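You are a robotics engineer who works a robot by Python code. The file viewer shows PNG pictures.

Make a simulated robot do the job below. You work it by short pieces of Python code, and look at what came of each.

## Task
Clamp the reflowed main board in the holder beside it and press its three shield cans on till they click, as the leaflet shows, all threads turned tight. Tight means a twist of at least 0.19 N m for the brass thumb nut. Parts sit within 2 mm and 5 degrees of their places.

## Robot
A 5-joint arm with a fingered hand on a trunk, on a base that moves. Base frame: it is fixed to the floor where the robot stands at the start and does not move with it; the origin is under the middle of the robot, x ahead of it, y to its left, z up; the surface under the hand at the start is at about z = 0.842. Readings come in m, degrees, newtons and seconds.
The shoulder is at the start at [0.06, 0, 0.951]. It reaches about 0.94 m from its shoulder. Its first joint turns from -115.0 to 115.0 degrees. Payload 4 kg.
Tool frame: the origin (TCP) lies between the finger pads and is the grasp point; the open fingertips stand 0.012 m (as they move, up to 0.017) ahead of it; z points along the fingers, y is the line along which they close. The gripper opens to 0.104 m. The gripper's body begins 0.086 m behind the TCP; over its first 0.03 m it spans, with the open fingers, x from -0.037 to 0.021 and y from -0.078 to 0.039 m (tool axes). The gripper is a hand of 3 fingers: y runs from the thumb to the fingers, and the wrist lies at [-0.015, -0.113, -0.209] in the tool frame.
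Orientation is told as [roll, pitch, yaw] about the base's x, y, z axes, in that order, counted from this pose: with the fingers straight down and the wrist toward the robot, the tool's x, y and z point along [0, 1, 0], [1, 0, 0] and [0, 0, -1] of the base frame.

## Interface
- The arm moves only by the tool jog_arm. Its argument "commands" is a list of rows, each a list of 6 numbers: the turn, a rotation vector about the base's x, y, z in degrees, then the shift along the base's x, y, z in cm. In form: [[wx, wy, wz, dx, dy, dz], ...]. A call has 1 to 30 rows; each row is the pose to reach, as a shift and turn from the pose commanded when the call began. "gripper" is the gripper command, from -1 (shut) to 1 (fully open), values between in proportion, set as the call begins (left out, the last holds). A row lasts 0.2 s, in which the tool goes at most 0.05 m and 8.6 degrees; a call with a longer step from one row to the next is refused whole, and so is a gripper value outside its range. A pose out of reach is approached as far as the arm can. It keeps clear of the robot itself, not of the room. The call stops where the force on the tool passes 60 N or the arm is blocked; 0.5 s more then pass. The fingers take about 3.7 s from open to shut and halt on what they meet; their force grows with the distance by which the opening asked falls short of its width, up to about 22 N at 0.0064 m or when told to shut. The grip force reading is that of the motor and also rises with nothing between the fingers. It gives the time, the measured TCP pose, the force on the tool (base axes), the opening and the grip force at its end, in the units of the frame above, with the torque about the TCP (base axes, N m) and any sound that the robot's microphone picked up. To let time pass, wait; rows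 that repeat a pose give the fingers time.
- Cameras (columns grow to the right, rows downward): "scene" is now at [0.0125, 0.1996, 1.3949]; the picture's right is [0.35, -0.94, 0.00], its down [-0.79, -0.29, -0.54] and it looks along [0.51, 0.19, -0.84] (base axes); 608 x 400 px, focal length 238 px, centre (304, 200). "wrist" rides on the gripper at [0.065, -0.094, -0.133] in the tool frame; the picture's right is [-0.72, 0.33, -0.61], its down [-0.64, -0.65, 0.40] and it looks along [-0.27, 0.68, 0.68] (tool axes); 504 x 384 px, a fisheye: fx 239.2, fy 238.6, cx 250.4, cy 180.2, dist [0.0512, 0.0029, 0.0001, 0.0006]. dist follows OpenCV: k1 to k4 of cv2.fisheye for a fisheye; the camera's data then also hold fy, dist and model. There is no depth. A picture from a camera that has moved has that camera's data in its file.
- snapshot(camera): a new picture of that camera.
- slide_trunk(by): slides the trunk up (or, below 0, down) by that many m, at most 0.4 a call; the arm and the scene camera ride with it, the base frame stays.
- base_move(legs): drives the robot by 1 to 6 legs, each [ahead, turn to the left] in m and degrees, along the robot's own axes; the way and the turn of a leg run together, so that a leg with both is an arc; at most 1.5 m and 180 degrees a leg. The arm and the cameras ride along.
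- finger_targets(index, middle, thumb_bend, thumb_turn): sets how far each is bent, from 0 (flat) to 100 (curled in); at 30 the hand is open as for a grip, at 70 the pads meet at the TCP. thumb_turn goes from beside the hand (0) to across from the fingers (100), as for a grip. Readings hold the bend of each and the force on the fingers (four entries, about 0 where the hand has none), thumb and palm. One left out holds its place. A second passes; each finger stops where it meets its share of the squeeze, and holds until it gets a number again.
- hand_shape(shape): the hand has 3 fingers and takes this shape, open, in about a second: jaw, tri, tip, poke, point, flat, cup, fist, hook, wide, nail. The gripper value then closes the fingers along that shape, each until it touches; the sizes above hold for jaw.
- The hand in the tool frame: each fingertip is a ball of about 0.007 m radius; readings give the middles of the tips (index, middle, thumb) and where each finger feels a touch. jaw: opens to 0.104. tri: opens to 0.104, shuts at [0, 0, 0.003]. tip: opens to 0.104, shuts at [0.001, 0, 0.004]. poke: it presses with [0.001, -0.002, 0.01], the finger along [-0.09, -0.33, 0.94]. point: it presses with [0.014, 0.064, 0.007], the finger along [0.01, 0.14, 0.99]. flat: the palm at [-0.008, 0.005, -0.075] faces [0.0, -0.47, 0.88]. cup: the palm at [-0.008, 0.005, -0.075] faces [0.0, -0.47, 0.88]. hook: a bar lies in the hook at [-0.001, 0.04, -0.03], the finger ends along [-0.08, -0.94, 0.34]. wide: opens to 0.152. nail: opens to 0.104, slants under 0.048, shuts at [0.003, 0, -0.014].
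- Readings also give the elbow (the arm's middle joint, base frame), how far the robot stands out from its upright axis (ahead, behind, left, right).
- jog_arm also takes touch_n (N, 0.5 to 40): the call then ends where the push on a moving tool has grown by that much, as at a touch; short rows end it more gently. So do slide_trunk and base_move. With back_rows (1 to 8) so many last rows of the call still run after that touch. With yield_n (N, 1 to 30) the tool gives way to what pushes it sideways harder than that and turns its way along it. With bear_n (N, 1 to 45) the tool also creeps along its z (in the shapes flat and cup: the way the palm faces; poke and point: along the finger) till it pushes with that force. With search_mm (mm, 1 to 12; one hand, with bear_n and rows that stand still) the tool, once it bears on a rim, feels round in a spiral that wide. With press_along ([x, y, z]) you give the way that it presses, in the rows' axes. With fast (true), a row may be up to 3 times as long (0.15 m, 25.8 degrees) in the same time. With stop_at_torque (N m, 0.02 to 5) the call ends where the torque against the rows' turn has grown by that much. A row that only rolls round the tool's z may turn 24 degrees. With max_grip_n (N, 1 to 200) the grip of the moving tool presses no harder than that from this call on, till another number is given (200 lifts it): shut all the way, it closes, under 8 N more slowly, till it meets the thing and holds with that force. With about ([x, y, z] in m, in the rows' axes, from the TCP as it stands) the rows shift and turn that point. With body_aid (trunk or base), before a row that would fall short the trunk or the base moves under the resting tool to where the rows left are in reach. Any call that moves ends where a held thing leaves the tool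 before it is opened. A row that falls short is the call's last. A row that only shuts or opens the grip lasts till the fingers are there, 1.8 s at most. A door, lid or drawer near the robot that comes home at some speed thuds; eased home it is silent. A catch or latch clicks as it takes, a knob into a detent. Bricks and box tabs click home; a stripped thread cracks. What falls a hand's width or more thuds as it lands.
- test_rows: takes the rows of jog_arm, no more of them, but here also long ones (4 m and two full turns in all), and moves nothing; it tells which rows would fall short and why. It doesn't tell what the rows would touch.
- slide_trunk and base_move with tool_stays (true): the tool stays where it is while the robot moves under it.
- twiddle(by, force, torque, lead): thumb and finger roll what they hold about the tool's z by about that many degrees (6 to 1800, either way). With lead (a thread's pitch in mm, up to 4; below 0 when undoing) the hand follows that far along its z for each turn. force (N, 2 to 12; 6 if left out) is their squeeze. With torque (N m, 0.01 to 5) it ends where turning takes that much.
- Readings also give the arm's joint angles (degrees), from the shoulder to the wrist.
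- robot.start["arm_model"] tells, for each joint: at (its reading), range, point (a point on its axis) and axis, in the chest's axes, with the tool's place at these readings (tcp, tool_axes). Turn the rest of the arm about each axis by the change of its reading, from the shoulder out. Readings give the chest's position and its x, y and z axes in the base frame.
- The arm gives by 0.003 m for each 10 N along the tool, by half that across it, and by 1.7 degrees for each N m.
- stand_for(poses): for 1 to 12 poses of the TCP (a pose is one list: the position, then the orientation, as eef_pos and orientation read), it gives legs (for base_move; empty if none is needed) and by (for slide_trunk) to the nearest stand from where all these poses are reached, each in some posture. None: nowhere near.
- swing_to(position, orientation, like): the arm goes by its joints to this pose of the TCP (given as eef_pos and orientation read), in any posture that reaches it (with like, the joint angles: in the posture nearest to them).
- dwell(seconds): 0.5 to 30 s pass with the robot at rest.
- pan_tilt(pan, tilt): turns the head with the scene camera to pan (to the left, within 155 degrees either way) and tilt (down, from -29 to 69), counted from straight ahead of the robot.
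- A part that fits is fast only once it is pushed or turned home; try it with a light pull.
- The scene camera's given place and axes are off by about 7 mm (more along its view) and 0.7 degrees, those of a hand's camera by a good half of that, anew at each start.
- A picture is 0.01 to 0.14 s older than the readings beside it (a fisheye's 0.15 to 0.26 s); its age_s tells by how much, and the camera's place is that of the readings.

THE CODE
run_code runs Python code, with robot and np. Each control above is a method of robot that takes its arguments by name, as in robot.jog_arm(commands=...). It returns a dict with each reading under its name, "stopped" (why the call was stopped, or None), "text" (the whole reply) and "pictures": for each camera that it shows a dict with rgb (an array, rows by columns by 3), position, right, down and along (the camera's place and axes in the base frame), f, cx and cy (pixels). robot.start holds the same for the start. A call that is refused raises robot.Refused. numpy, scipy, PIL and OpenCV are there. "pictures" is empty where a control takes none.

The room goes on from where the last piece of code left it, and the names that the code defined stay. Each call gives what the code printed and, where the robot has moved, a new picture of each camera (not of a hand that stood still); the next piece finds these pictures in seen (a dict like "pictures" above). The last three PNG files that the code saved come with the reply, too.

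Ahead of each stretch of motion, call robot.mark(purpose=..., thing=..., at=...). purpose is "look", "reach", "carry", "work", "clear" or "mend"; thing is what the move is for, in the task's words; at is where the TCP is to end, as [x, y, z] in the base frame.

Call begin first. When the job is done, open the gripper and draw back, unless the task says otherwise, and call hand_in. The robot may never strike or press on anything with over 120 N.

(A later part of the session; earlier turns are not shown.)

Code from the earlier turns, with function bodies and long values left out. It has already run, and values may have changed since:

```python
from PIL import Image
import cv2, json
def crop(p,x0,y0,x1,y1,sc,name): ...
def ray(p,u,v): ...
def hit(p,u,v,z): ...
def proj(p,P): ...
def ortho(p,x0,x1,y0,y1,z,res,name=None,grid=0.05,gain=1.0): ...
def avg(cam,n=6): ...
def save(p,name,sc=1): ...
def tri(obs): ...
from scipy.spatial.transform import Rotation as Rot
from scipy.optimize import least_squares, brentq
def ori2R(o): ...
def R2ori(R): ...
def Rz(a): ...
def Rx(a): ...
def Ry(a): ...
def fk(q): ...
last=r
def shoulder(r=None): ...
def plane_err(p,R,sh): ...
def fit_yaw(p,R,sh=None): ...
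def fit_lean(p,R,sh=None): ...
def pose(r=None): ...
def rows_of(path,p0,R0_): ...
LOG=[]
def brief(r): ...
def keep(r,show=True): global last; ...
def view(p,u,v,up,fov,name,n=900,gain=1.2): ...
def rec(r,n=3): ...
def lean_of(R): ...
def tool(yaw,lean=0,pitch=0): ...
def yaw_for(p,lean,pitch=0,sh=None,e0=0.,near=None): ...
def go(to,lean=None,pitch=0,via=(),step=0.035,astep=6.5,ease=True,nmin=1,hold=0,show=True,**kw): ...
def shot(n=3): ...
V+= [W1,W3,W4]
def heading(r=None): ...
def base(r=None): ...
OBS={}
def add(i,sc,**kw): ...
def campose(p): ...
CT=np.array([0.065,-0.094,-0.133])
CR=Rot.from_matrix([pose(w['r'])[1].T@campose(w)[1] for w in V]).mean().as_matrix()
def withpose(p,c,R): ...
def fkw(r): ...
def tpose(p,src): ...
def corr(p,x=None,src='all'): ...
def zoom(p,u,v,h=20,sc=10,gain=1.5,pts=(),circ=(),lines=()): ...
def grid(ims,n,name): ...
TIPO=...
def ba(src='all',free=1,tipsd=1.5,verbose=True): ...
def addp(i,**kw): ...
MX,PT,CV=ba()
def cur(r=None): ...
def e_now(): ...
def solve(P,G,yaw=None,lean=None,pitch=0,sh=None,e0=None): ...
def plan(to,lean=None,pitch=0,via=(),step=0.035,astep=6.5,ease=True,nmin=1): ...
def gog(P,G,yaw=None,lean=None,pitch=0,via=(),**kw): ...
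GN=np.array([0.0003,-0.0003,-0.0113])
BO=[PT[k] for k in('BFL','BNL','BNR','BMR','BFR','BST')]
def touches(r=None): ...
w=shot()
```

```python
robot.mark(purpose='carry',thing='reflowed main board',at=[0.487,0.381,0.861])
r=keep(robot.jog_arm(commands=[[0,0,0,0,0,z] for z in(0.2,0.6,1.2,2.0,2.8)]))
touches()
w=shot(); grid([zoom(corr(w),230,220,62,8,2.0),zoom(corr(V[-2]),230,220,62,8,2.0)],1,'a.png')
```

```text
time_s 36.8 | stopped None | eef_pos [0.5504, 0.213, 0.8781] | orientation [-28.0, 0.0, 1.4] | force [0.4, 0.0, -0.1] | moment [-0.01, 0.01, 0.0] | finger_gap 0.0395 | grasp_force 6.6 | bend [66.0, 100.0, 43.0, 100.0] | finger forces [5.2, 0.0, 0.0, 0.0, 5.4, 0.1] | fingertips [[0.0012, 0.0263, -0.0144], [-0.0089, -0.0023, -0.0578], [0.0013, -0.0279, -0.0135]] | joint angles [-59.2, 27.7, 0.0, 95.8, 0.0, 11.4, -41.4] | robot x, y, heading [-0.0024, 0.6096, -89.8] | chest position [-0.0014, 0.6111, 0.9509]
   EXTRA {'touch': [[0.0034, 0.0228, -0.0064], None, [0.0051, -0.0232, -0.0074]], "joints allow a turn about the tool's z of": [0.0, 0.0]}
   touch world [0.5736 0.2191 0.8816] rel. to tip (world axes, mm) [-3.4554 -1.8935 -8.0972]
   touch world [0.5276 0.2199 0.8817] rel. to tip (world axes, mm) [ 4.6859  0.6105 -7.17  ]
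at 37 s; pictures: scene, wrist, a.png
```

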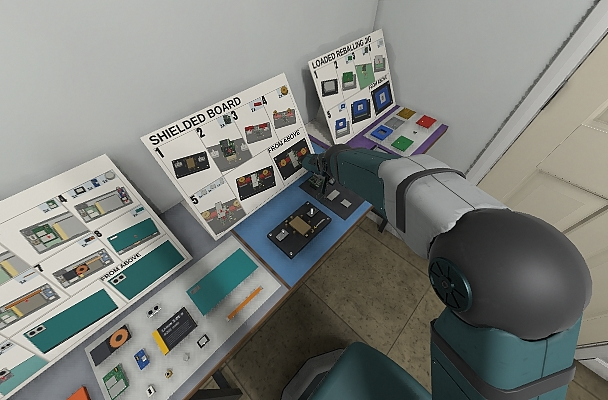

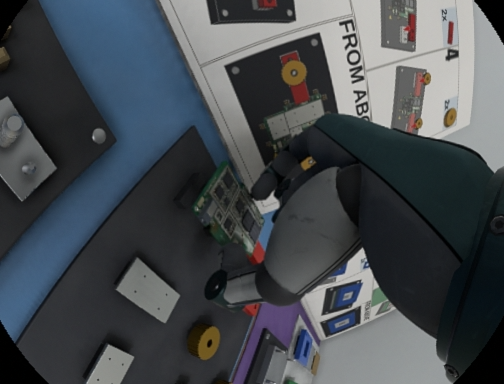

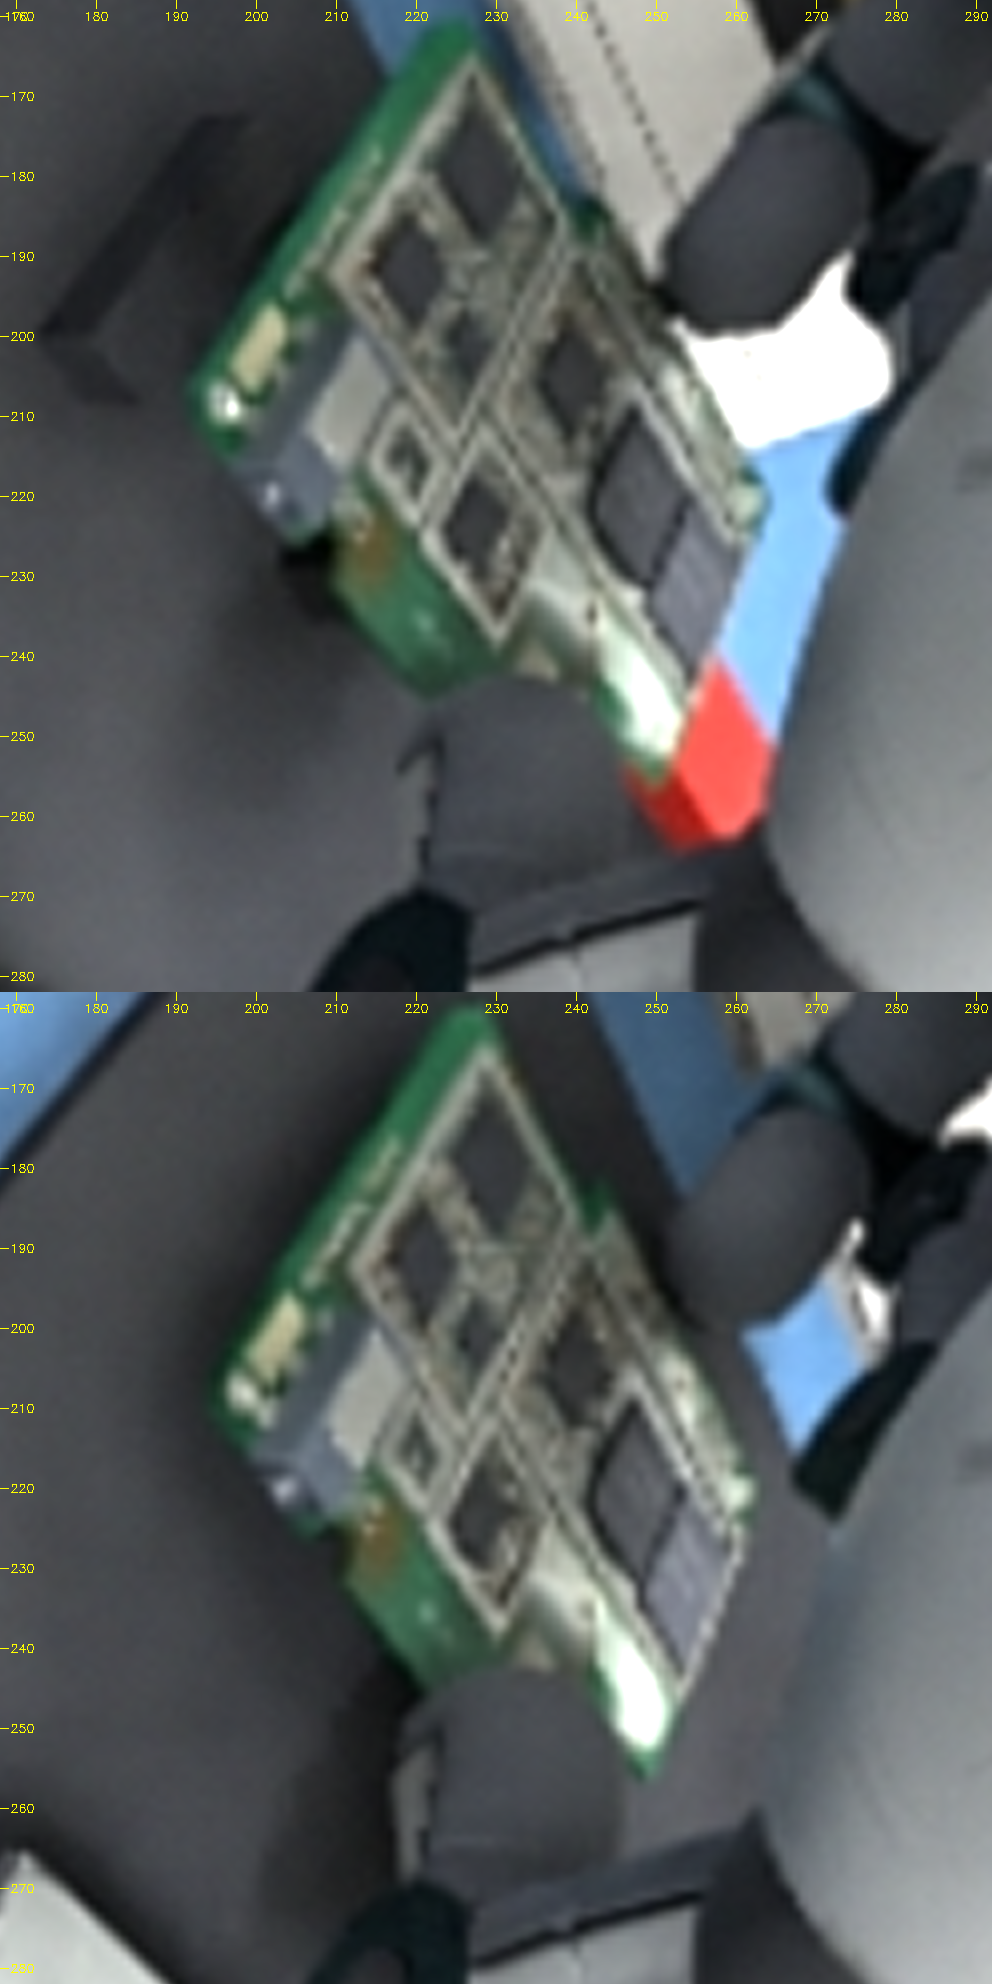

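```python
from scipy.ndimage import map_coordinates, gaussian_filter
def feat(p,s1=0.7,s2=4):
    g=np.log(np.asarray(p['rgb'],float)+15)
    return np.stack([gaussian_filter(g[...,c],s1)-gaussian_filter(g[...,c],s2) for c in range(3)],-1)
def samp(F,uv): return np.stack([map_coordinates(F[...,c],[uv[:,1],uv[:,0]],order=1,mode='nearest') for c in range(3)],-1)
BC=np.array([0.5498,0.2250,0.8565]); BR=Rz(1.4)   # the board's frame as it lay
gx,gy=np.meshgrid(np.arange(-0.0215,0.0216,0.0005),np.arange(-0.0305,0.0306,0.0005)); gx=gx.ravel();gy=gy.ravel()
m=~((gx>0.015)&(gy>0.006))&~((gx<-0.008)&(gy<-0.019))&~((gx<-0.018)&(gy>0.011)&(gy<0.02))
BP=np.c_[gx[m],gy[m],np.full(m.sum(),0.0005)]
def toolcam(w): return withpose(w,CT+CR@MX[:3],CR@Rot.from_rotvec(MX[3:]).as_matrix())
def board_in(cam,c0,R0_,ref=None,occ=None,prior=(0.002,0.1),piv=np.zeros(3)):
    ref=CV[8] if ref is None else ref
    uvr=proj(ref,BC+BP@BR.T); ok=np.ones(len(BP),bool)
    if ref is CV[8]: ok&=np.hypot(uvr[:,0]-227.3,uvr[:,1]-266.5)>18
    if occ is not None: ok&=~occ(proj(cam,c0+BP@R0_.T))
    x=np.zeros(6)
    def P(x):
        R=R0_@Rot.from_rotvec(x[3:]).as_matrix(); return c0+x[:3]+R0_@piv-R@piv,R
    for s1 in(2.0,1.2,0.7):
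        T=samp(feat(ref,s1),uvr[ok]); F=feat(cam,s1)
        def res(x):
            c,R=P(x); return np.r_[(samp(F,proj(cam,c+BP[ok]@R.T))-T).ravel(),np.tile(np.r_[x[:3]/prior[0],x[3:]/prior[1]]*0.02,400)]
        x=least_squares(res,x,loss='soft_l1',f_scale=0.05,x_scale=[1e-3]*3+[.03]*3,diff_step=None,jac='3-point').x
    return P(x)
occT=lambda uv:(np.hypot(uv[:,0]-232,uv[:,1]-256)<18)|(np.hypot(uv[:,0]-260,uv[:,1]-191)<12)
t9,T9=tpose(V[9],'all'); cB,RB=T9.T@(BC-t9),T9.T@BR
def rep(w,c,R):
    t,T=tpose(w,'all'); print('in tool',c,'world',t+T@c,'rpy',Rot.from_matrix(T@R).as_euler('xyz',degrees=True).round(2))
pv=np.array([0,-0.006,0])
for i in (9,10,11):
    cB,RB=board_in(toolcam(V[i]),cB,RB,occ=occT,piv=pv); rep(V[i],cB,RB)
shP=np.array([0.22,-0.02,0.951]); print(solve([0.4745,0.381,0.8675],cB,yaw=91.3,sh=shP))
sh=shoulder(); tP=solve([0.4745,0.381,0.908],cB,lean=-28,sh=shP)[0]
t1=sh+Rz(heading())@(tP-shP); print(t1)
r=go(t1,None,None,via=[[0.53,0.225,t1[2]]],step=0.02); touches()
w=shot(); cB,RB=board_in(toolcam(w),cB,RB,occ=occT,piv=pv); rep(w,cB,RB)
```

```text
in tool [ 0.0087 -0.001  -0.0114] world [0.5502 0.2255 0.8559] rpy [-0.    0.44  1.27]
in tool [ 0.0082 -0.0027 -0.0118] world [0.5483 0.2255 0.8562] rpy [ 0.32 -0.22  1.43]
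in tool [ 0.0078 -0.0018 -0.0101] world [0.5489 0.2241 0.8828] rpy [-2.74  0.08  1.11]
(array([0.4862, 0.3831, 0.8626]), 91.3, -29.560634808620154)
[0.4032 0.2872 0.9026]
time_s 39.9 | stopped None | eef_pos [0.4037, 0.2894, 0.9034] | orientation [-28.2, 0.1, 0.4] | force [0.4, -0.9, -0.5] | moment [-0.02, -0.02, 0.04] | finger_gap 0.0394 | grasp_force 6.8 | bend [65.0, 100.0, 43.0, 100.0] | finger forces [5.3, 0.0, 0.0, 0.0, 5.4, 0.0] | fingertips [[0.0012, 0.0263, -0.0144], [-0.0087, -0.0018, -0.0584], [0.0017, -0.0282, -0.0147]] | joint angles [-58.1, 1.0, 0.0, 128.2, 0.0, 5.7, -41.6] | robot x, y, heading [-0.0024, 0.6096, -89.8] | chest position [-0.0013, 0.611, 0.9509]
   EXTRA {'touch': [[0.0035, 0.0227, -0.0058], None, [0.0066, -0.0236, -0.0072]], "joints allow a turn about the tool's z of": [0.0, 0.0]}
   touch world [0.4261 0.2946 0.9058] rel. to tip (world axes, mm) [-3.6004 -2.0453 -8.6639]
   touch world [0.3797 0.2977 0.9057] rel. to tip (world axes, mm) [ 4.5782  0.8268 -8.9318]
in tool [ 0.0078 -0.0017 -0.0101] world [0.4016 0.3002 0.9077] rpy [-3.01 -0.36  0.23]
at 40 s; pictures: scene, wrist
```

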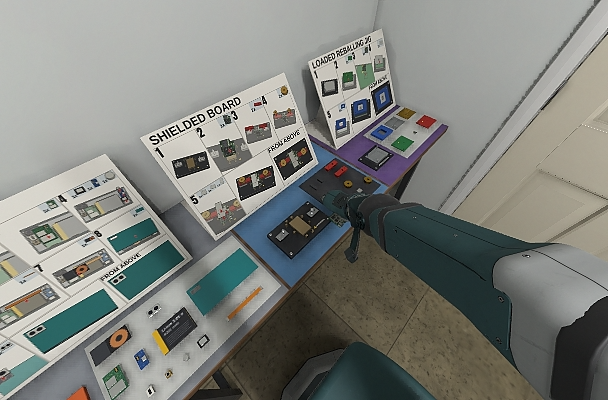

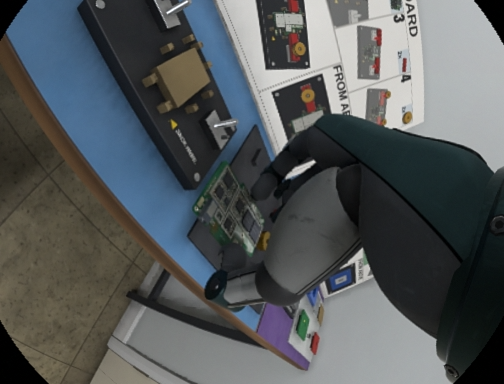

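```python
print('edge',hit(CV[4],163/2.2,400/2.2,0.843),hit(CV[4],255/2.2,840/2.2,0.843))
def sim(legs,st=None,n=12):
    x,y,h=st if st is not None else (*base(),heading()); out=[]
    for d,a in legs:
        for k in range(n):
            da=a/n; c=d/n*(np.sinc(np.radians(da)/2/np.pi))
            x+=c*np.cos(np.radians(h+da/2)); y+=c*np.sin(np.radians(h+da/2)); h+=da; out.append((x,y,h))
    return np.array(out)
CH=np.array([[0.17,0.05,0],[0.165,0.14,0],[0.145,0.2,0],[0.12,0.21,0],[-0.1,0.22,0],[0.15,-0.13,0],[-0.12,-0.13,0]])
def check(legs,pt=None):
    pt=cur()[0] if pt is None else pt
    rel=Rz(-heading())@(pt-np.r_[base(),0]); T=sim(legs)
    H=np.array([np.r_[x,y,0]+Rz(h)@rel for x,y,h in T]); C=np.array([np.r_[x,y,0]+CH@Rz(h).T for x,y,h in T])
    print('end',T[-1],'hand end',H[-1],'hand x',H[:,0].min().round(3),H[:,0].max().round(3),'y',H[:,1].min().round(3),H[:,1].max().round(3),
      'chest clear',(0.375-0.023*(C[...,1]-0.2)-C[...,0]).min().round(3),'leg clear',(np.hypot(T[:,0]-0.405,T[:,1]-0.85)-0.3).min().round(3),'wall',(T[:,1].min()+0.41-0.326).round(3))
    return H
h0=heading()
f=lambda z:sim([[0.04,z[0]],[z[1],0],[z[2],-h0-z[0]]])[-1,:2]-[0.172,-0.035]
for L3 in(0.1,0.15,0.2):
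    z=least_squares(lambda z:f([z[0],z[1],L3]),[8,0.5]).x; legs=[[0.04,z[0]],[z[1],0],[L3,-h0-z[0]]]; print(legs); H=check(legs)
print(H[::3])
```

```text
edge [0.3738 0.4899 0.843 ] [0.377  0.3215 0.843 ]
[[0.04, np.float64(9.93320397214063)], [np.float64(0.556029813583847), 0], [0.1, np.float64(79.75167241800818)]]
end [ 0.172 -0.035 -0.   ] hand end [0.4966 0.3679 0.9024] hand x 0.408 0.636 y -0.224 0.368 chest clear 0.013 leg clear 0.173 wall 0.049
[[0.04, np.float64(7.13026743764147)], [np.float64(0.519885536366714), 0], [0.15, np.float64(82.55460895250735)]]
end [ 0.172 -0.035  0.   ] hand end [0.4966 0.3679 0.9024] hand x 0.407 0.613 y -0.214 0.368 chest clear 0.032 leg clear 0.173 wall 0.049
[[0.04, np.float64(4.187964657328915)], [np.float64(0.4840314271614146), 0], [0.2, np.float64(85.4969117328199)]]
end [ 0.172 -0.035  0.   ] hand end [0.4966 0.3679 0.9024] hand x 0.405 0.593 y -0.203 0.368 chest clear 0.037 leg clear 0.173 wall 0.049
[[ 0.4054  0.2878  0.9024]
 [ 0.4114  0.2853  0.9024]
 [ 0.4174  0.2829  0.9024]
 [ 0.4235  0.2806  0.9024]
 [ 0.4307  0.2389  0.9024]
 [ 0.4402  0.1183  0.9024]
 [ 0.4497 -0.0024  0.9024]
 [ 0.4592 -0.123   0.9024]
 [ 0.5008 -0.1647  0.9024]
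 [ 0.5743 -0.0267  0.9024]
 [ 0.5925  0.1285  0.9024]
 [ 0.5528  0.2798  0.9024]]
at 40 s; pictures: none, as the robot has not moved
```

```python
L3=0.23
z=least_squares(lambda z:f([z[0],z[1],L3]),[8,0.5]).x; legs=[[0.04,float(z[0])],[float(z[1]),0],[L3,float(-h0-z[0])]]; print(legs); H=check(legs)
r=keep(robot.base_move(legs=legs)); touches(); print(heading(),base())
keep(robot.pan_tilt(pan=25,tilt=55),False)
w=shot(); cB,RB=board_in(toolcam(w),cB,RB,occ=occT,piv=pv); rep(w,cB,RB); save(w,'a.png',2.2)
print(solve([0.4745,0.381,0.8675],cB,yaw=91.3))
```

```text
[[0.04, 2.3520010620506633], [0.4626448683635064, 0], [0.23, 87.33287532809815]]
end [ 0.172 -0.035 -0.   ] hand end [0.4966 0.3679 0.9024] hand x 0.405 0.583 y -0.197 0.368 chest clear 0.037 leg clear 0.173 wall 0.049
time_s 46.9 | stopped None | eef_pos [0.5037, 0.3616, 0.9033] | orientation [-28.0, 0.2, 89.2] | force [-0.5, -0.5, 0.1] | moment [-0.01, 0.01, -0.03] | finger_gap 0.0394 | grasp_force 7.2 | bend [65.0, 100.0, 44.0, 100.0] | finger forces [5.9, 0.1, 0.0, 0.0, 6.0, 0.0] | fingertips [[0.0005, 0.0274, -0.0123], [-0.0087, -0.0018, -0.0584], [0.0014, -0.0285, -0.015]] | joint angles [-57.9, 1.0, 0.0, 128.1, 0.0, 5.9, -41.6] | robot x, y, heading [0.1689, -0.0386, -1.0] | chest position [0.1717, -0.0364, 0.9505]
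   EXTRA {'touch': [[0.0032, 0.0229, -0.0065], None, [0.005, -0.0233, -0.008]], 'cut short': 'leg 3'}
   touch world [0.4983 0.3848 0.9069] rel. to tip (world axes, mm) [ 0.2738 -4.5254 -6.3738]
   touch world [0.4953 0.3387 0.9076] rel. to tip (world axes, mm) [ 0.1853  5.172  -7.8877]
-0.8078977390097237 [ 0.1717 -0.0364]
in tool [ 0.0079 -0.0004 -0.0096] world [0.4921 0.362  0.9074] rpy [-2.08  1.44 88.16]
(array([0.4859, 0.3816, 0.8626]), 91.3, -27.19300144253667)
at 48 s; pictures: scene, wrist, a.png
```

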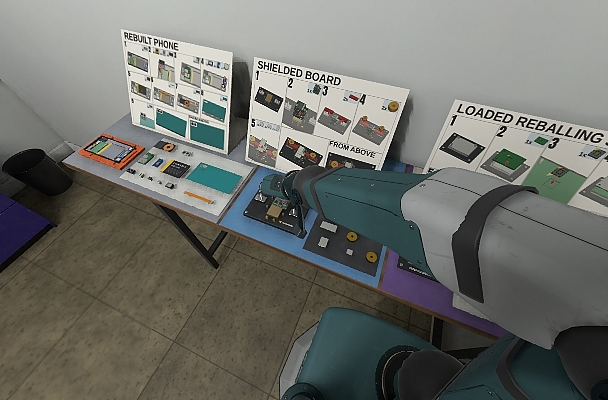

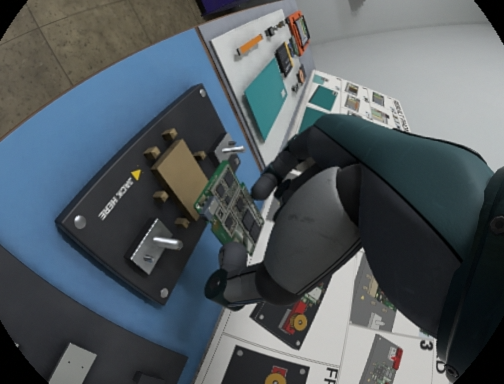

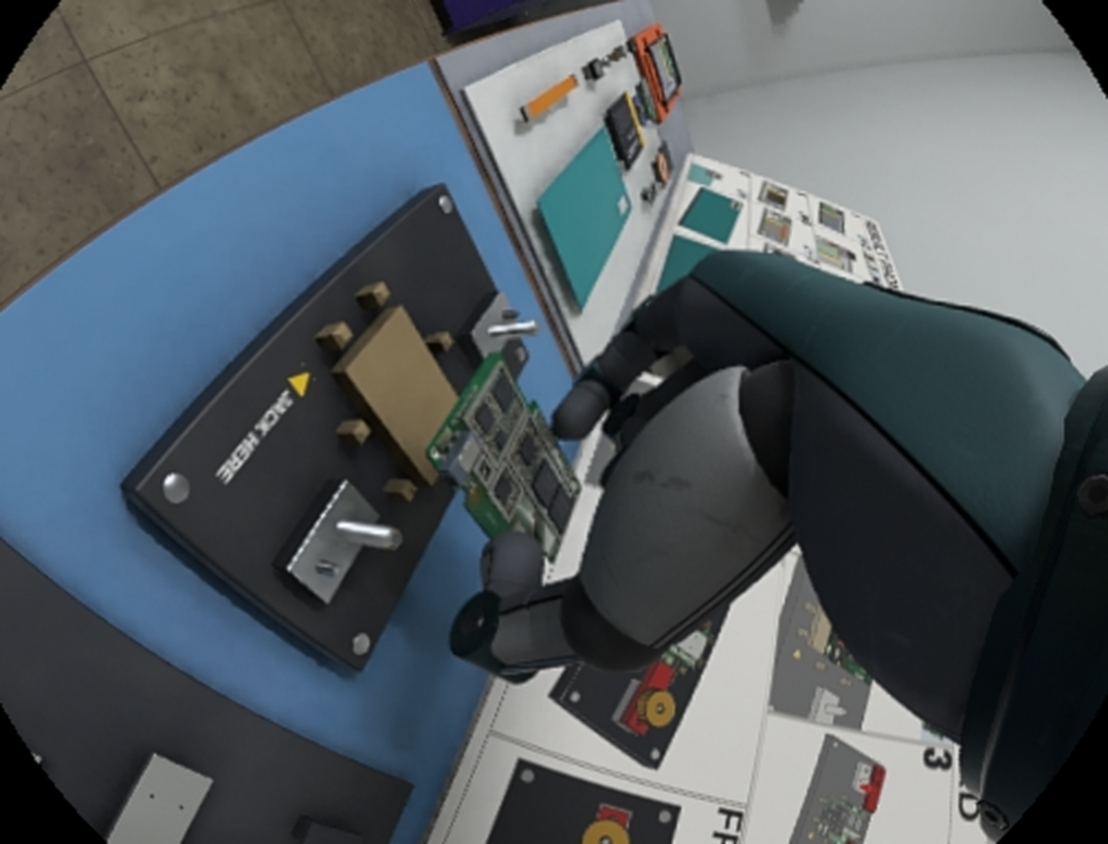

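```python
print(LOG[-2]['text'])
tc=toolcam(w)
def hitx(p,u,v,x):
    d=ray(p,u,v); o=np.array(p['position']); return o+d*(x-o[0])/d[0]
def toolortho(w,x,name=None,gain=2.0):
    tc=toolcam(w); res=0.00015; ys=np.arange(-0.08,0.08,res); zs=np.arange(-0.07,0.02,res); Z,Y=np.meshgrid(zs,ys,indexing='ij')
    uv=proj(tc,np.stack([np.full_like(Y,x),Y,Z],-1)).astype(np.float32)
    im=np.ascontiguousarray(np.clip(cv2.remap(np.asarray(w['rgb'],np.float32),uv[...,0],uv[...,1],cv2.INTER_CUBIC)*gain,0,255).astype(np.uint8))
    for y in np.arange(-0.07,0.08,0.01):
        cv2.putText(im,'%d'%round(y*1e3),(int((y+0.08)/res)-10,12),0,0.4,(255,255,0))
        for z in np.arange(-0.06,0.02,0.01):
            cv2.drawMarker(im,(int((y+0.08)/res),int((z+0.07)/res)),(255,0,255),0,5,1); cv2.putText(im,'%d'%round(z*1e3),(0,int((z+0.07)/res)+4),0,0.4,(255,255,0))
    if name: Image.fromarray(im).save(name)
    return im
toolortho(w,0.001,'a.png'); toolortho(w,0.010,'b.png')
cw=corr(w); grid([zoom(cw,160,200,100,5,1.8,pts=[proj(cw,PT[k]) for k in PT if k[0] in 'Ppqrst'])],1,'c.png')
```

```text
time_s: 46.9
eef_pos: [0.5037, 0.3616, 0.9033]
orientation: [-28.0, 0.2, 89.2]
force: [-0.5, -0.5, 0.1]
moment: [-0.01, 0.01, -0.03]
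finger_gap: 0.0394
grasp_force: 7.2
shape: nail
bend: [65.0, 100.0, 44.0, 100.0]
finger forces: [5.9, 0.1, 0.0, 0.0, 6.0, 0.0]
fingertips: [[0.0005, 0.0274, -0.0123], [-0.0087, -0.0018, -0.0584], [0.0014, -0.0285, -0.015]]
touch: [[0.0032, 0.0229, -0.0065], -, [0.005, -0.0233, -0.008]]
joint angles: [-57.9, 1.0, 0.0, 128.1, 0.0, 5.9, -41.6]
elbow: [0.2547, -0.0032, 1.2887]
trunk travel left (down, up): [-0.464, 0.526]
robot x, y, heading: [0.1689, -0.0386, -1.0]
stands out: [0.335, 0.286, 0.47, 0.326]
chest position: [0.1717, -0.0364, 0.9505]
chest axes: [[0.9999, -0.0141, 0.0001], [0.0141, 0.9999, -0.0002], [-0.0001, 0.0002, 1.0]]
head pan, tilt: [44.9, 51.9]
cut short: leg 3
at 48 s; pictures: a.png, b.png, c.png
```

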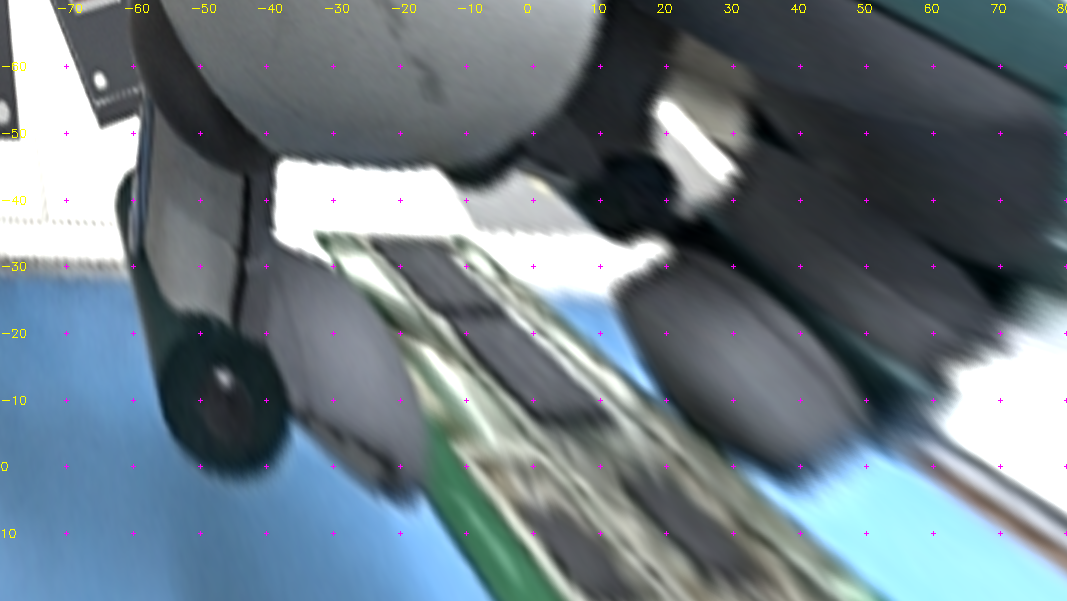

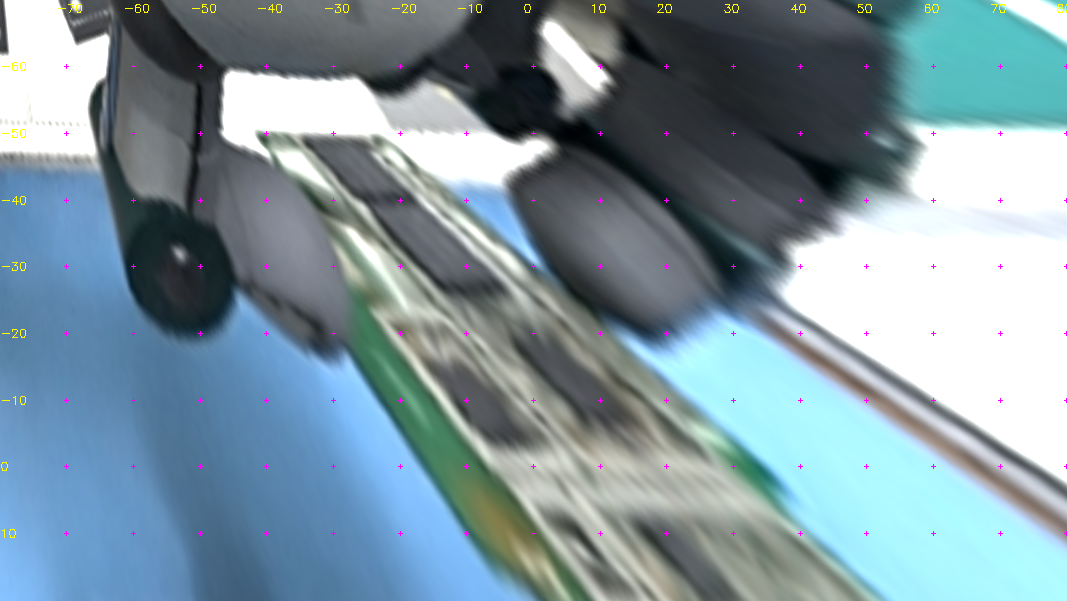

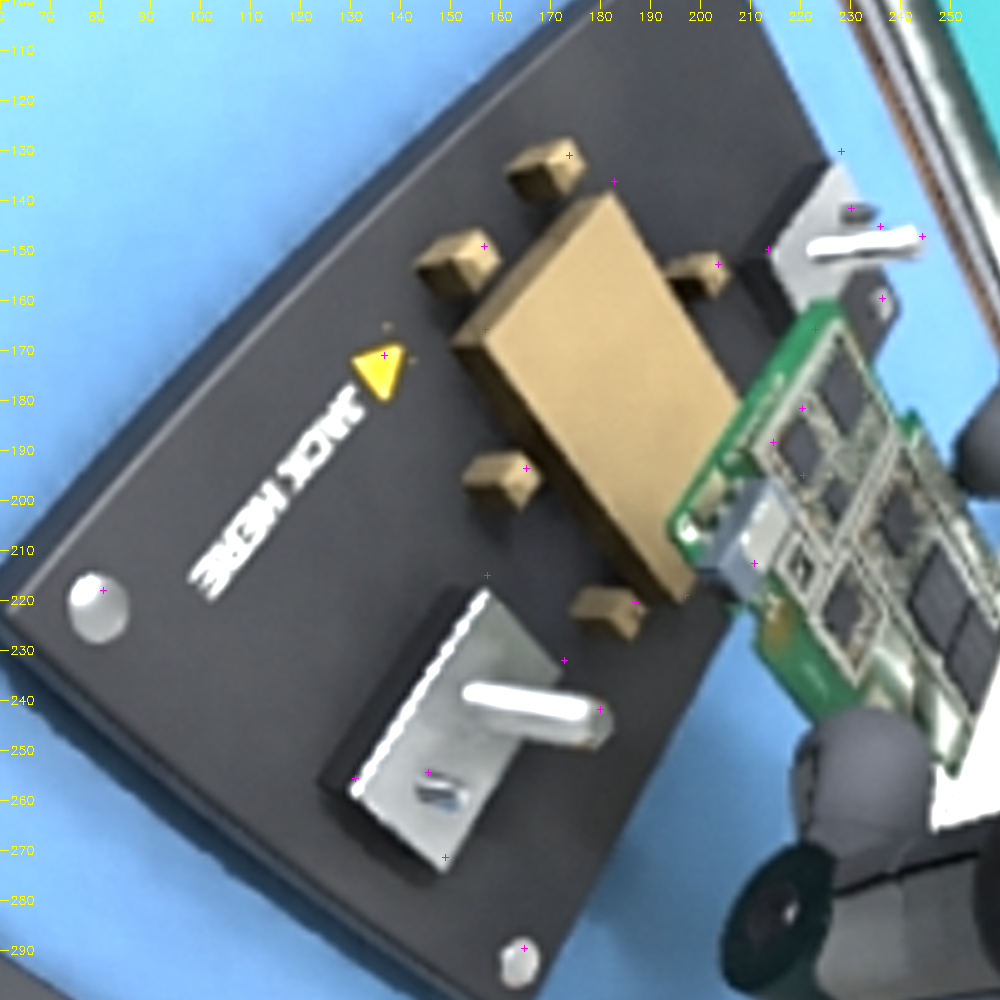

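```python
print(len(V)-1)
addp(13,pNL=(182.2,138),pNR=(156.6,168.4),tri=(136.4,173.5),sNR=(79.8,221.4),sFR=(164,292.2),rNL=(157,217.4),rNR=(130.2,258.6),rFR=(149,274.6),rFL=(172.4,234),stR=(180,244.8),stL=(244,148.6),qNL=(227.8,131.8),qNR=(213.8,152),piR=(145.6,257.4),P1=(174,133),P2=(156.4,151.4),P3=(164.8,196),P4=(186.8,223),P8=(203.4,154.6))
add(13,2.2,sNL=(445,204),mFL=(412,786),bNL=(155,756),bFL=(211,780))
MX,PT,CV=ba(verbose=False)
def rect(x0,x1,y0,y1,z): return np.array([[x0,y0,z],[x1,y0,z],[x1,y1,z],[x0,y1,z]],float)
def rect_samples(Q,step=0.002,margin=0.0015,sides=(0,1,2,3)):
    P=[];N=[];c=Q.mean(0)
    for i in sides:
        a,b=Q[i],Q[(i+1)%4]; L=np.linalg.norm(b-a); n=(a+b)/2-c; n/=np.linalg.norm(n)
        for t in np.linspace(margin/L,1-margin/L,max(3,int(round(L/step)))): P.append((i,t))
    return P
def rect_pts(Q,S):
    i=np.array([a for a,_ in S]);t=np.array([b for _,b in S])[:,None]; a=Q[i];b=Q[(i+1)%4]
    n=(a+b)/2-Q.mean(0); n/=np.linalg.norm(n,axis=1)[:,None]
    return a+(b-a)*t,(b-a)/np.linalg.norm(b-a,axis=1)[:,None],n
HANDPOLY=np.array([[322,110],[504,150],[504,384],[430,384],[430,335],[385,295],[355,250],[300,308],[255,312],[238,250],[270,205],[290,150]],np.int32)
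def handmask(w,extra=()):
    m=np.zeros((384,504),np.uint8); cv2.fillPoly(m,[HANDPOLY],1); tc=toolcam(w)
    for t,b,rad in zip(w['r']['fingertips'],[(305,140),(310,170),(218,295)],(13,13,19)):
        u=proj(tc,t); cv2.line(m,(int(u[0]),int(u[1])),b,1,2*rad)
    cv2.line(m,(218,295),(270,285),1,44)
    for Q in extra: cv2.fillConvexPoly(m,cv2.convexHull(np.round(Q).astype(np.int32)),1); cv2.polylines(m,[cv2.convexHull(np.round(Q).astype(np.int32))],True,1,6)
    yy,xx=np.mgrid[:384,:504]; m[(np.hypot(xx-250,yy-185)>278)|(xx<3)|(yy<3)|(xx>500)|(yy>380)]=1
    return m
def find_edges(cam,Q,G,mask,rng=3,thr=6,sides=(0,1,2,3),step=0.002,margin=0.0015):
    "G is brighter inside"
    S=rect_samples(Q,step,margin,sides)
    if not S: return None
    P,D,N=rect_pts(Q,S); u=proj(cam,P); d=proj(cam,P+D*1e-4)-u; d/=np.linalg.norm(d,axis=1)[:,None]
    n=np.c_[-d[:,1],d[:,0]]; n*=np.sign(((proj(cam,P+N*1e-4)-u)*n).sum(1))[:,None]
    ts=np.arange(-rng,rng+.01,0.1); L=u[:,None]+ts[None,:,None]*n[:,None]
    f=lambda L:map_coordinates(G,[L[...,1],L[...,0]],order=3,mode='nearest')
    g=f(L-0.7*n[:,None])-f(L+0.7*n[:,None]); k=g.argmax(1)
    ok=(g.max(1)>thr)&(k>0)&(k<len(ts)-1)&(map_coordinates(mask,[u[:,1],u[:,0]],order=0,cval=1)==0)
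    if not ok.any(): return None
    return [a for a,o in zip(S,ok) if o],(u+ts[k][:,None]*n)[ok],n[ok]
def chan(w,k):
    a=gaussian_filter(np.asarray(w['rgb'],float),(0.5,0.5,0))
    return {'lum':a.mean(2),'red':a[...,0],'noblue':-(a[...,2]-a[...,0]),'redness':a[...,0]-a[...,1],'yellow':a[...,0]-a[...,2]}[k]
HP=np.array([0.4745,0.381,0.866,np.radians(1.3), 0.0272,0.0171, -0.047,0.048,-0.081,0.081,-0.008,-0.022, -0.0049,0.0133,-0.0722,-0.0402,0.001, 0.003,0.0213,0.0402,0.0722])
def hmodel(h):
    R=Rz(np.degrees(h[3])); W=lambda Q:h[:3]+Q@R.T
    return [W(rect(-h[4],h[4],-h[5],h[5],0)),W(rect(*h[6:11])),W(rect(*h[6:10],h[11])),W(rect(*h[12:17])),W(rect(*h[17:21],h[16]))]
def holder_edges(cam,h,mask,rng,parts=(0,1,2,3,4)):
    M=hmodel(h); Q=M[1]; vis=[i for i in range(4) if (cam['position']-(Q[i]+Q[(i+1)%4])/2)@((Q[i]+Q[(i+1)%4])/2-Q.mean(0))>0]
    spec={0:('red',(0,1,2,3)),1:('noblue',[i for i in range(4) if i not in vis]),2:('noblue',vis),3:('lum',(0,1,2,3)),4:('lum',(0,1,2,3))}
    out=[]
    for j in parts:
        e=find_edges(cam,M[j],chan(cam,spec[j][0]),mask,rng,sides=spec[j][1],step=0.004 if j in(1,2) else 0.002)
        if e: out.append((j,)+e)
    return out
def eres(cam,M,E): return np.concatenate([((proj(cam,rect_pts(M[j],S)[0])-u)*n).sum(1) for j,S,u,n in E])
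BOUT=np.array([[-.0238,.0325,0],[.018,.0325,0],[.018,.0088,0],[.0238,.0088,0],[.0238,-.0325,0],[-.0095,-.0325,0],[-.0095,-.0215,0],[-.0238,-.0215,0]])
ids=[0,3,4,6,7,8,13]; MASK={i:handmask(V[i],[proj(toolcam(V[i]),cB+BOUT@RB.T)] if i==13 else []) for i in ids}
names=sorted(k for k in PT if k[0] not in 'pqr'); n=len(names); nh=len(HP)
x=np.r_[MX,HP,np.zeros(6*len(ids)),np.ravel([PT[k] for k in names])]
for it in range(2):
    E={i:holder_edges(CV[i],x[6:6+nh],MASK[i],3.5 if it==0 else 1.5) for i in ids}
    def res(x):
        h=x[6:6+nh];M=hmodel(h);X=x[6+nh+6*len(ids):].reshape(-1,3);out=[]
        for a,i in enumerate(ids):
            c=corr(V[i],x[:6]+x[6+nh+6*a:12+nh+6*a]); out.append(eres(c,M,E[i])*0.5)
            ix=[b for b,k in enumerate(names) if (i,k) in OBS]; out.append((proj(c,X[ix])-[OBS[(i,names[b])] for b in ix]).ravel())
        q=withpose(V[0],CT+CR@x[:3],CR@Rot.from_rotvec(x[3:6]).as_matrix())
        out.append((proj(q,[t for t,_ in TIPO])-np.array([u for _,u in TIPO])).ravel()*0.3/3)
        out+= [x[:3]/0.005*0.3,x[3:6]/0.007*0.3,x[6+nh:6+nh+6*len(ids)]/np.tile([.0006]*3+[.0015]*3,len(ids))*0.3]
        return np.concatenate(out)
    sol=least_squares(res,x,loss='soft_l1',f_scale=0.4,x_scale=1e-3,max_nfev=12); x=sol.x
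    CV={i:corr(V[i],x[:6]+x[6+nh+6*a:12+nh+6*a]) for a,i in enumerate(ids)}
    print(np.sqrt(np.mean(sol.fun**2)),x[:3]*1e3,np.degrees(x[3:6]))
PTold=dict(PT); MX=x[:6];HP=x[6:6+nh]; PT.update(zip(names,x[6+nh+6*len(ids):].reshape(-1,3)))
print(HP[:3],np.degrees(HP[3]),HP[4:]*1e3); print(x[6+nh:6+nh+6*len(ids)].reshape(-1,6)*1e3)
HO=HP[:3];HR=Rz(np.degrees(HP[3])); toH=lambda P:(np.asarray(P)-HO)@HR; frH=lambda P:HO+np.asarray(P)@HR.T
for k in names:
    if k[0] in 'Pst': print(k,toH(PT[k])*1e3)
print('board shift',np.mean([PT[k]-PTold[k] for k in names if k[0] in 'BKF'],0))
grid([zoom(CV[13],160,200,100,5,1.8,lines=[proj(CV[13],Q) for Q in hmodel(HP)[:1]+hmodel(HP)[3:]],pts=np.vstack([e[2] for e in E[13]]))],1,'c.png')
```

```text
13
rms 0.31952683491056705 mount [ 5.5002  2.1107 10.3785] [-0.2488  0.0453 -0.2435] sd [0.58   0.5758 0.7744]
0.2336173830014246 [6.7319 1.8919 9.4967] [-0.3288  0.0396 -0.1321]
0.15994716098276293 [6.4989 1.8888 9.5435] [-0.322   0.1011 -0.13  ]
[0.4755 0.3807 0.867 ] 1.1381908935661922 [ 27.1812  17.0494 -47.7502  48.1843 -82.0198  81.8907  -8.8793 -20.5133  -4.992   13.2698 -72.1323 -40.0549   0.7177   2.9707  21.3871  40.0273
  72.2198]
[[ 0.0328 -0.1156 -0.3329 -0.9788 -2.4488  0.0369]
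 [ 0.2499  1.1587  0.868  -1.0313  0.2497 -1.3192]
 [ 0.3833  0.5253  0.0505 -0.5655  2.254   4.4388]
 [ 0.1089 -0.3708 -0.2122 -0.4195 -0.2537 -0.2842]
 [ 0.0317 -0.53   -1.0809  3.2118  0.6156 -2.1206]
 [-0.0375  0.624   0.1922  1.3862 -0.7922  1.3052]
 [-0.1026 -0.5808  0.3082 -0.4873  0.9142 -0.3633]]
P1 [-35.6714  10.9761   1.5259]
P2 [-35.8366 -10.8912   1.921 ]
P3 [-10.1074 -25.8962   1.6162]
P4 [ 17.9918 -25.9228   1.9537]
P5 [35.8627 -2.8999  1.4918]
P6 [35.615  17.2393  1.8392]
P7 [27.9761 26.2567  1.3681]
P8 [-4.1337 26.1745  1.5029]
sFL [40.4584 74.4009 -8.1951]
sFR [ 40.0899 -73.6786  -7.1593]
sNL [-39.9168  74.5162  -8.1386]
sNR [-39.9278 -73.8739  -7.4859]
stL [12.1291 51.8821 22.505 ]
stR [  4.1895 -52.0414  22.7942]
tri [-31.9969 -27.041   -7.7762]
board shift [-0.0002 -0.0003  0.0011]
at 48 s; pictures: c.png
```

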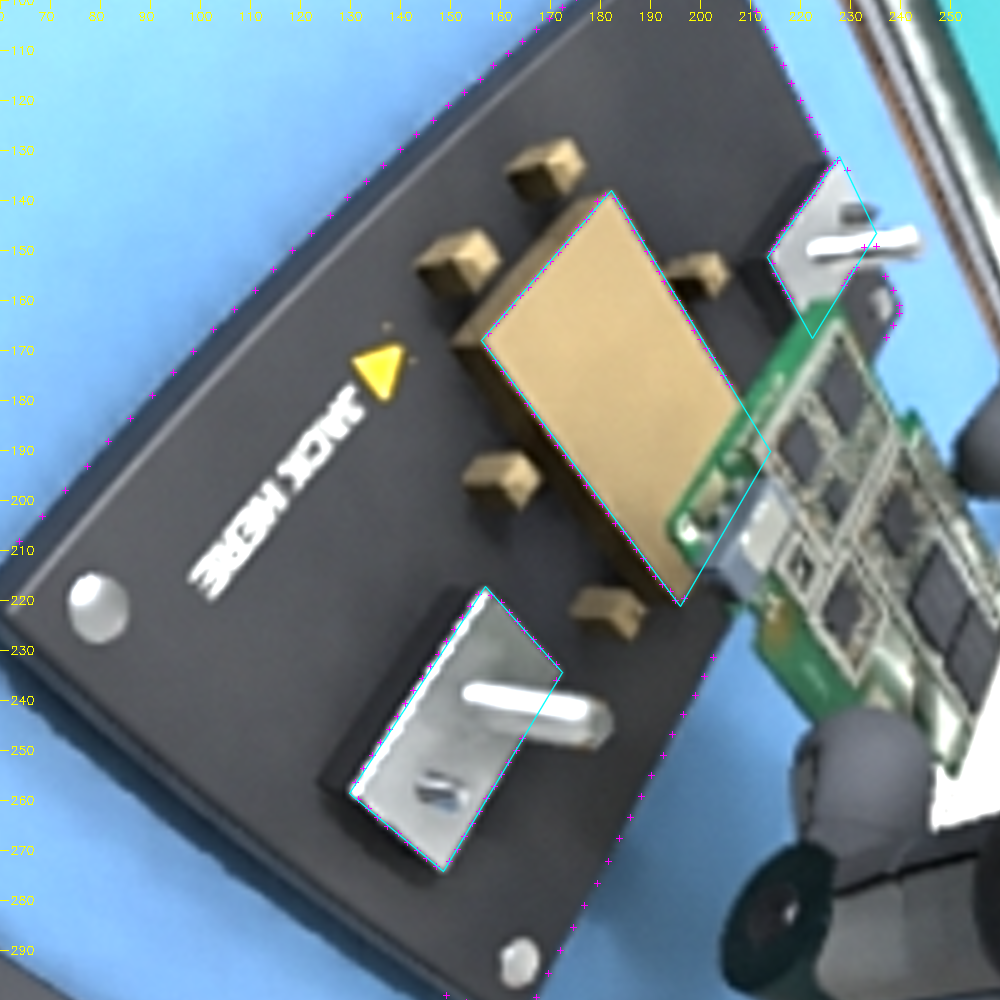

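```python
TD=np.array([[0,-.7,.7],[0,.8,.6],[0,0,1],[0,0,1],[0,0,1.]])
x=np.r_[x,0.002]
for it in range(2):
    E={i:holder_edges(CV[i],x[6:6+nh],MASK[i],1.5) for i in ids}
    def res(x):
        h=x[6:6+nh];M=hmodel(h);X=x[6+nh+6*len(ids):-1].reshape(-1,3);out=[]
        for a,i in enumerate(ids):
            c=corr(V[i],x[:6]+x[6+nh+6*a:12+nh+6*a]); out.append(eres(c,M,E[i])*0.5)
            ix=[b for b,k in enumerate(names) if (i,k) in OBS]; out.append((proj(c,X[ix])-[OBS[(i,names[b])] for b in ix]).ravel())
        q=withpose(V[0],CT+CR@x[:3],CR@Rot.from_rotvec(x[3:6]).as_matrix())
        out.append((proj(q,np.array([t for t,_ in TIPO])+TD*x[-1])-np.array([u for _,u in TIPO])).ravel()*0.3/2)
        out+= [x[:3]/0.005*0.3,x[3:6]/0.007*0.3,x[6+nh:6+nh+6*len(ids)]/np.tile([.0006]*3+[.0015]*3,len(ids))*0.3,np.full(25,(h[2]-0.864)/0.0025*0.3)]
        return np.concatenate(out)
    sol=least_squares(res,x,loss='soft_l1',f_scale=0.4,x_scale=1e-3,max_nfev=12); x=sol.x
    CV={i:corr(V[i],x[:6]+x[6+nh+6*a:12+nh+6*a]) for a,i in enumerate(ids)}
    print(np.sqrt(np.mean(sol.fun**2)),x[:3]*1e3,np.degrees(x[3:6]),x[-1])
MX=x[:6];HP=x[6:6+nh]; PT.update(zip(names,x[6+nh+6*len(ids):-1].reshape(-1,3)))
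print((proj(toolcam(V[0]),np.array([t for t,_ in TIPO])+TD*x[-1])-np.array([u for _,u in TIPO])).round(1).tolist())
print(HP[:3],np.degrees(HP[3]),HP[4:]*1e3); print(x[6+nh:6+nh+6*len(ids)].reshape(-1,6)*1e3)
HO=HP[:3];HR=Rz(np.degrees(HP[3])); HY=np.degrees(HP[3])
for k in names:
    if k[0] in 'BKFm': print(k,PT[k])
def locate(w,extra=(),parts=(0,1,2,3,4),verbose=True):
    m=handmask(w,extra); d=np.zeros(6)
    for rng in(4,2,1.5):
        Ee=holder_edges(corr(w,MX+d),HP,m,rng,parts); M=hmodel(HP)
        so=least_squares(lambda d:np.r_[eres(corr(w,MX+d),M,Ee)*0.5,d/np.array([.0007]*3+[.002]*3)*0.3],d,loss='cauchy',f_scale=0.3,x_scale=1e-3); d=so.x
    c=corr(w,MX+d); Rm=CR@Rot.from_rotvec(MX[3:]).as_matrix(); T=campose(c)[1]@Rm.T; t=c['position']-T@(CT+CR@MX[:3])
    if verbose: print('   locate n',len(so.fun),'med',np.median(np.abs(so.fun)).round(3),'tcp shift',(t-tpose(w,'all')[0])*1e3)
    return c,t,T
BC=np.array([0.5497,0.2250,np.mean([PT[k][2] for k in names if k[0]=='B'])])
def overlay(im,x1,y1,res,Q,col=(255,0,255),closed=True):
    cv2.polylines(im,[np.round(np.c_[(y1-Q[:,1])/res,(x1-Q[:,0])/res]*16).astype(np.int32)],closed,col,1,cv2.LINE_AA,4); return im
grid([overlay(ortho(CV[i],0.515,0.585,0.185,0.27,BC[2],0.00014,grid=0.01,gain=1.5),0.585,0.27,0.00014,BC+BOUT@BR.T) for i in(0,8,3,7)],2,'b.png')
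```

```text
0.16131353712705 [ 5.0286  1.936  10.7294] [-0.3463  0.1194 -0.1072] -0.00058049305804863
0.1612619662136636 [ 5.02    1.9371 10.7158] [-0.3448  0.1242 -0.1083] -0.0005882492425624052
[[-0.3, 0.0], [-1.1, -0.5], [1.7, -3.8], [0.6, -0.3], [-0.8, 0.6]]
[0.4759 0.3811 0.8646] 1.0999193818121407 [ 27.2678  17.1036 -47.9073  48.3488 -82.2815  82.1469  -8.9178 -20.5281  -5.0162  13.3035 -72.3545 -40.1804   0.7335   2.968   21.4499  40.1504
  72.4426]
[[ 0.382   0.4517 -0.2857 -1.3326 -2.1177 -0.1447]
 [ 0.5244  1.5878  1.0855 -1.0064  0.4684 -1.3581]
 [ 0.5192  0.7541  0.286  -0.5323  2.4979  4.3653]
 [-0.1539 -0.9413 -0.4875 -0.3613 -0.4473 -0.0812]
 [-0.292  -0.8531 -1.2784  3.2549  0.4228 -1.9201]
 [-0.449   0.3963  0.0996  1.3988 -1.042   1.4591]
 [-0.3609 -0.5747  0.212  -0.5574  0.4972 -0.3852]]
BFL [0.5684 0.2569 0.8553]
BFR [0.5757 0.1925 0.855 ]
BMR [0.5424 0.1907 0.8547]
BNL [0.5264 0.2558 0.855 ]
BNR [0.5291 0.2024 0.8543]
BST [0.5738 0.2335 0.855 ]
F1 [0.5659 0.2531 0.8562]
F2 [0.5426 0.2524 0.8559]
F3 [0.5365 0.2199 0.8557]
K1 [0.5617 0.2458 0.8551]
K2 [0.549  0.2467 0.8554]
K3 [0.5585 0.2269 0.8557]
K4 [0.5406 0.228  0.8556]
K5 [0.5371 0.2137 0.8554]
mFL [0.593  0.2721 0.8457]
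mNL [0.4037 0.269  0.8435]
at 48 s; pictures: b.png
```

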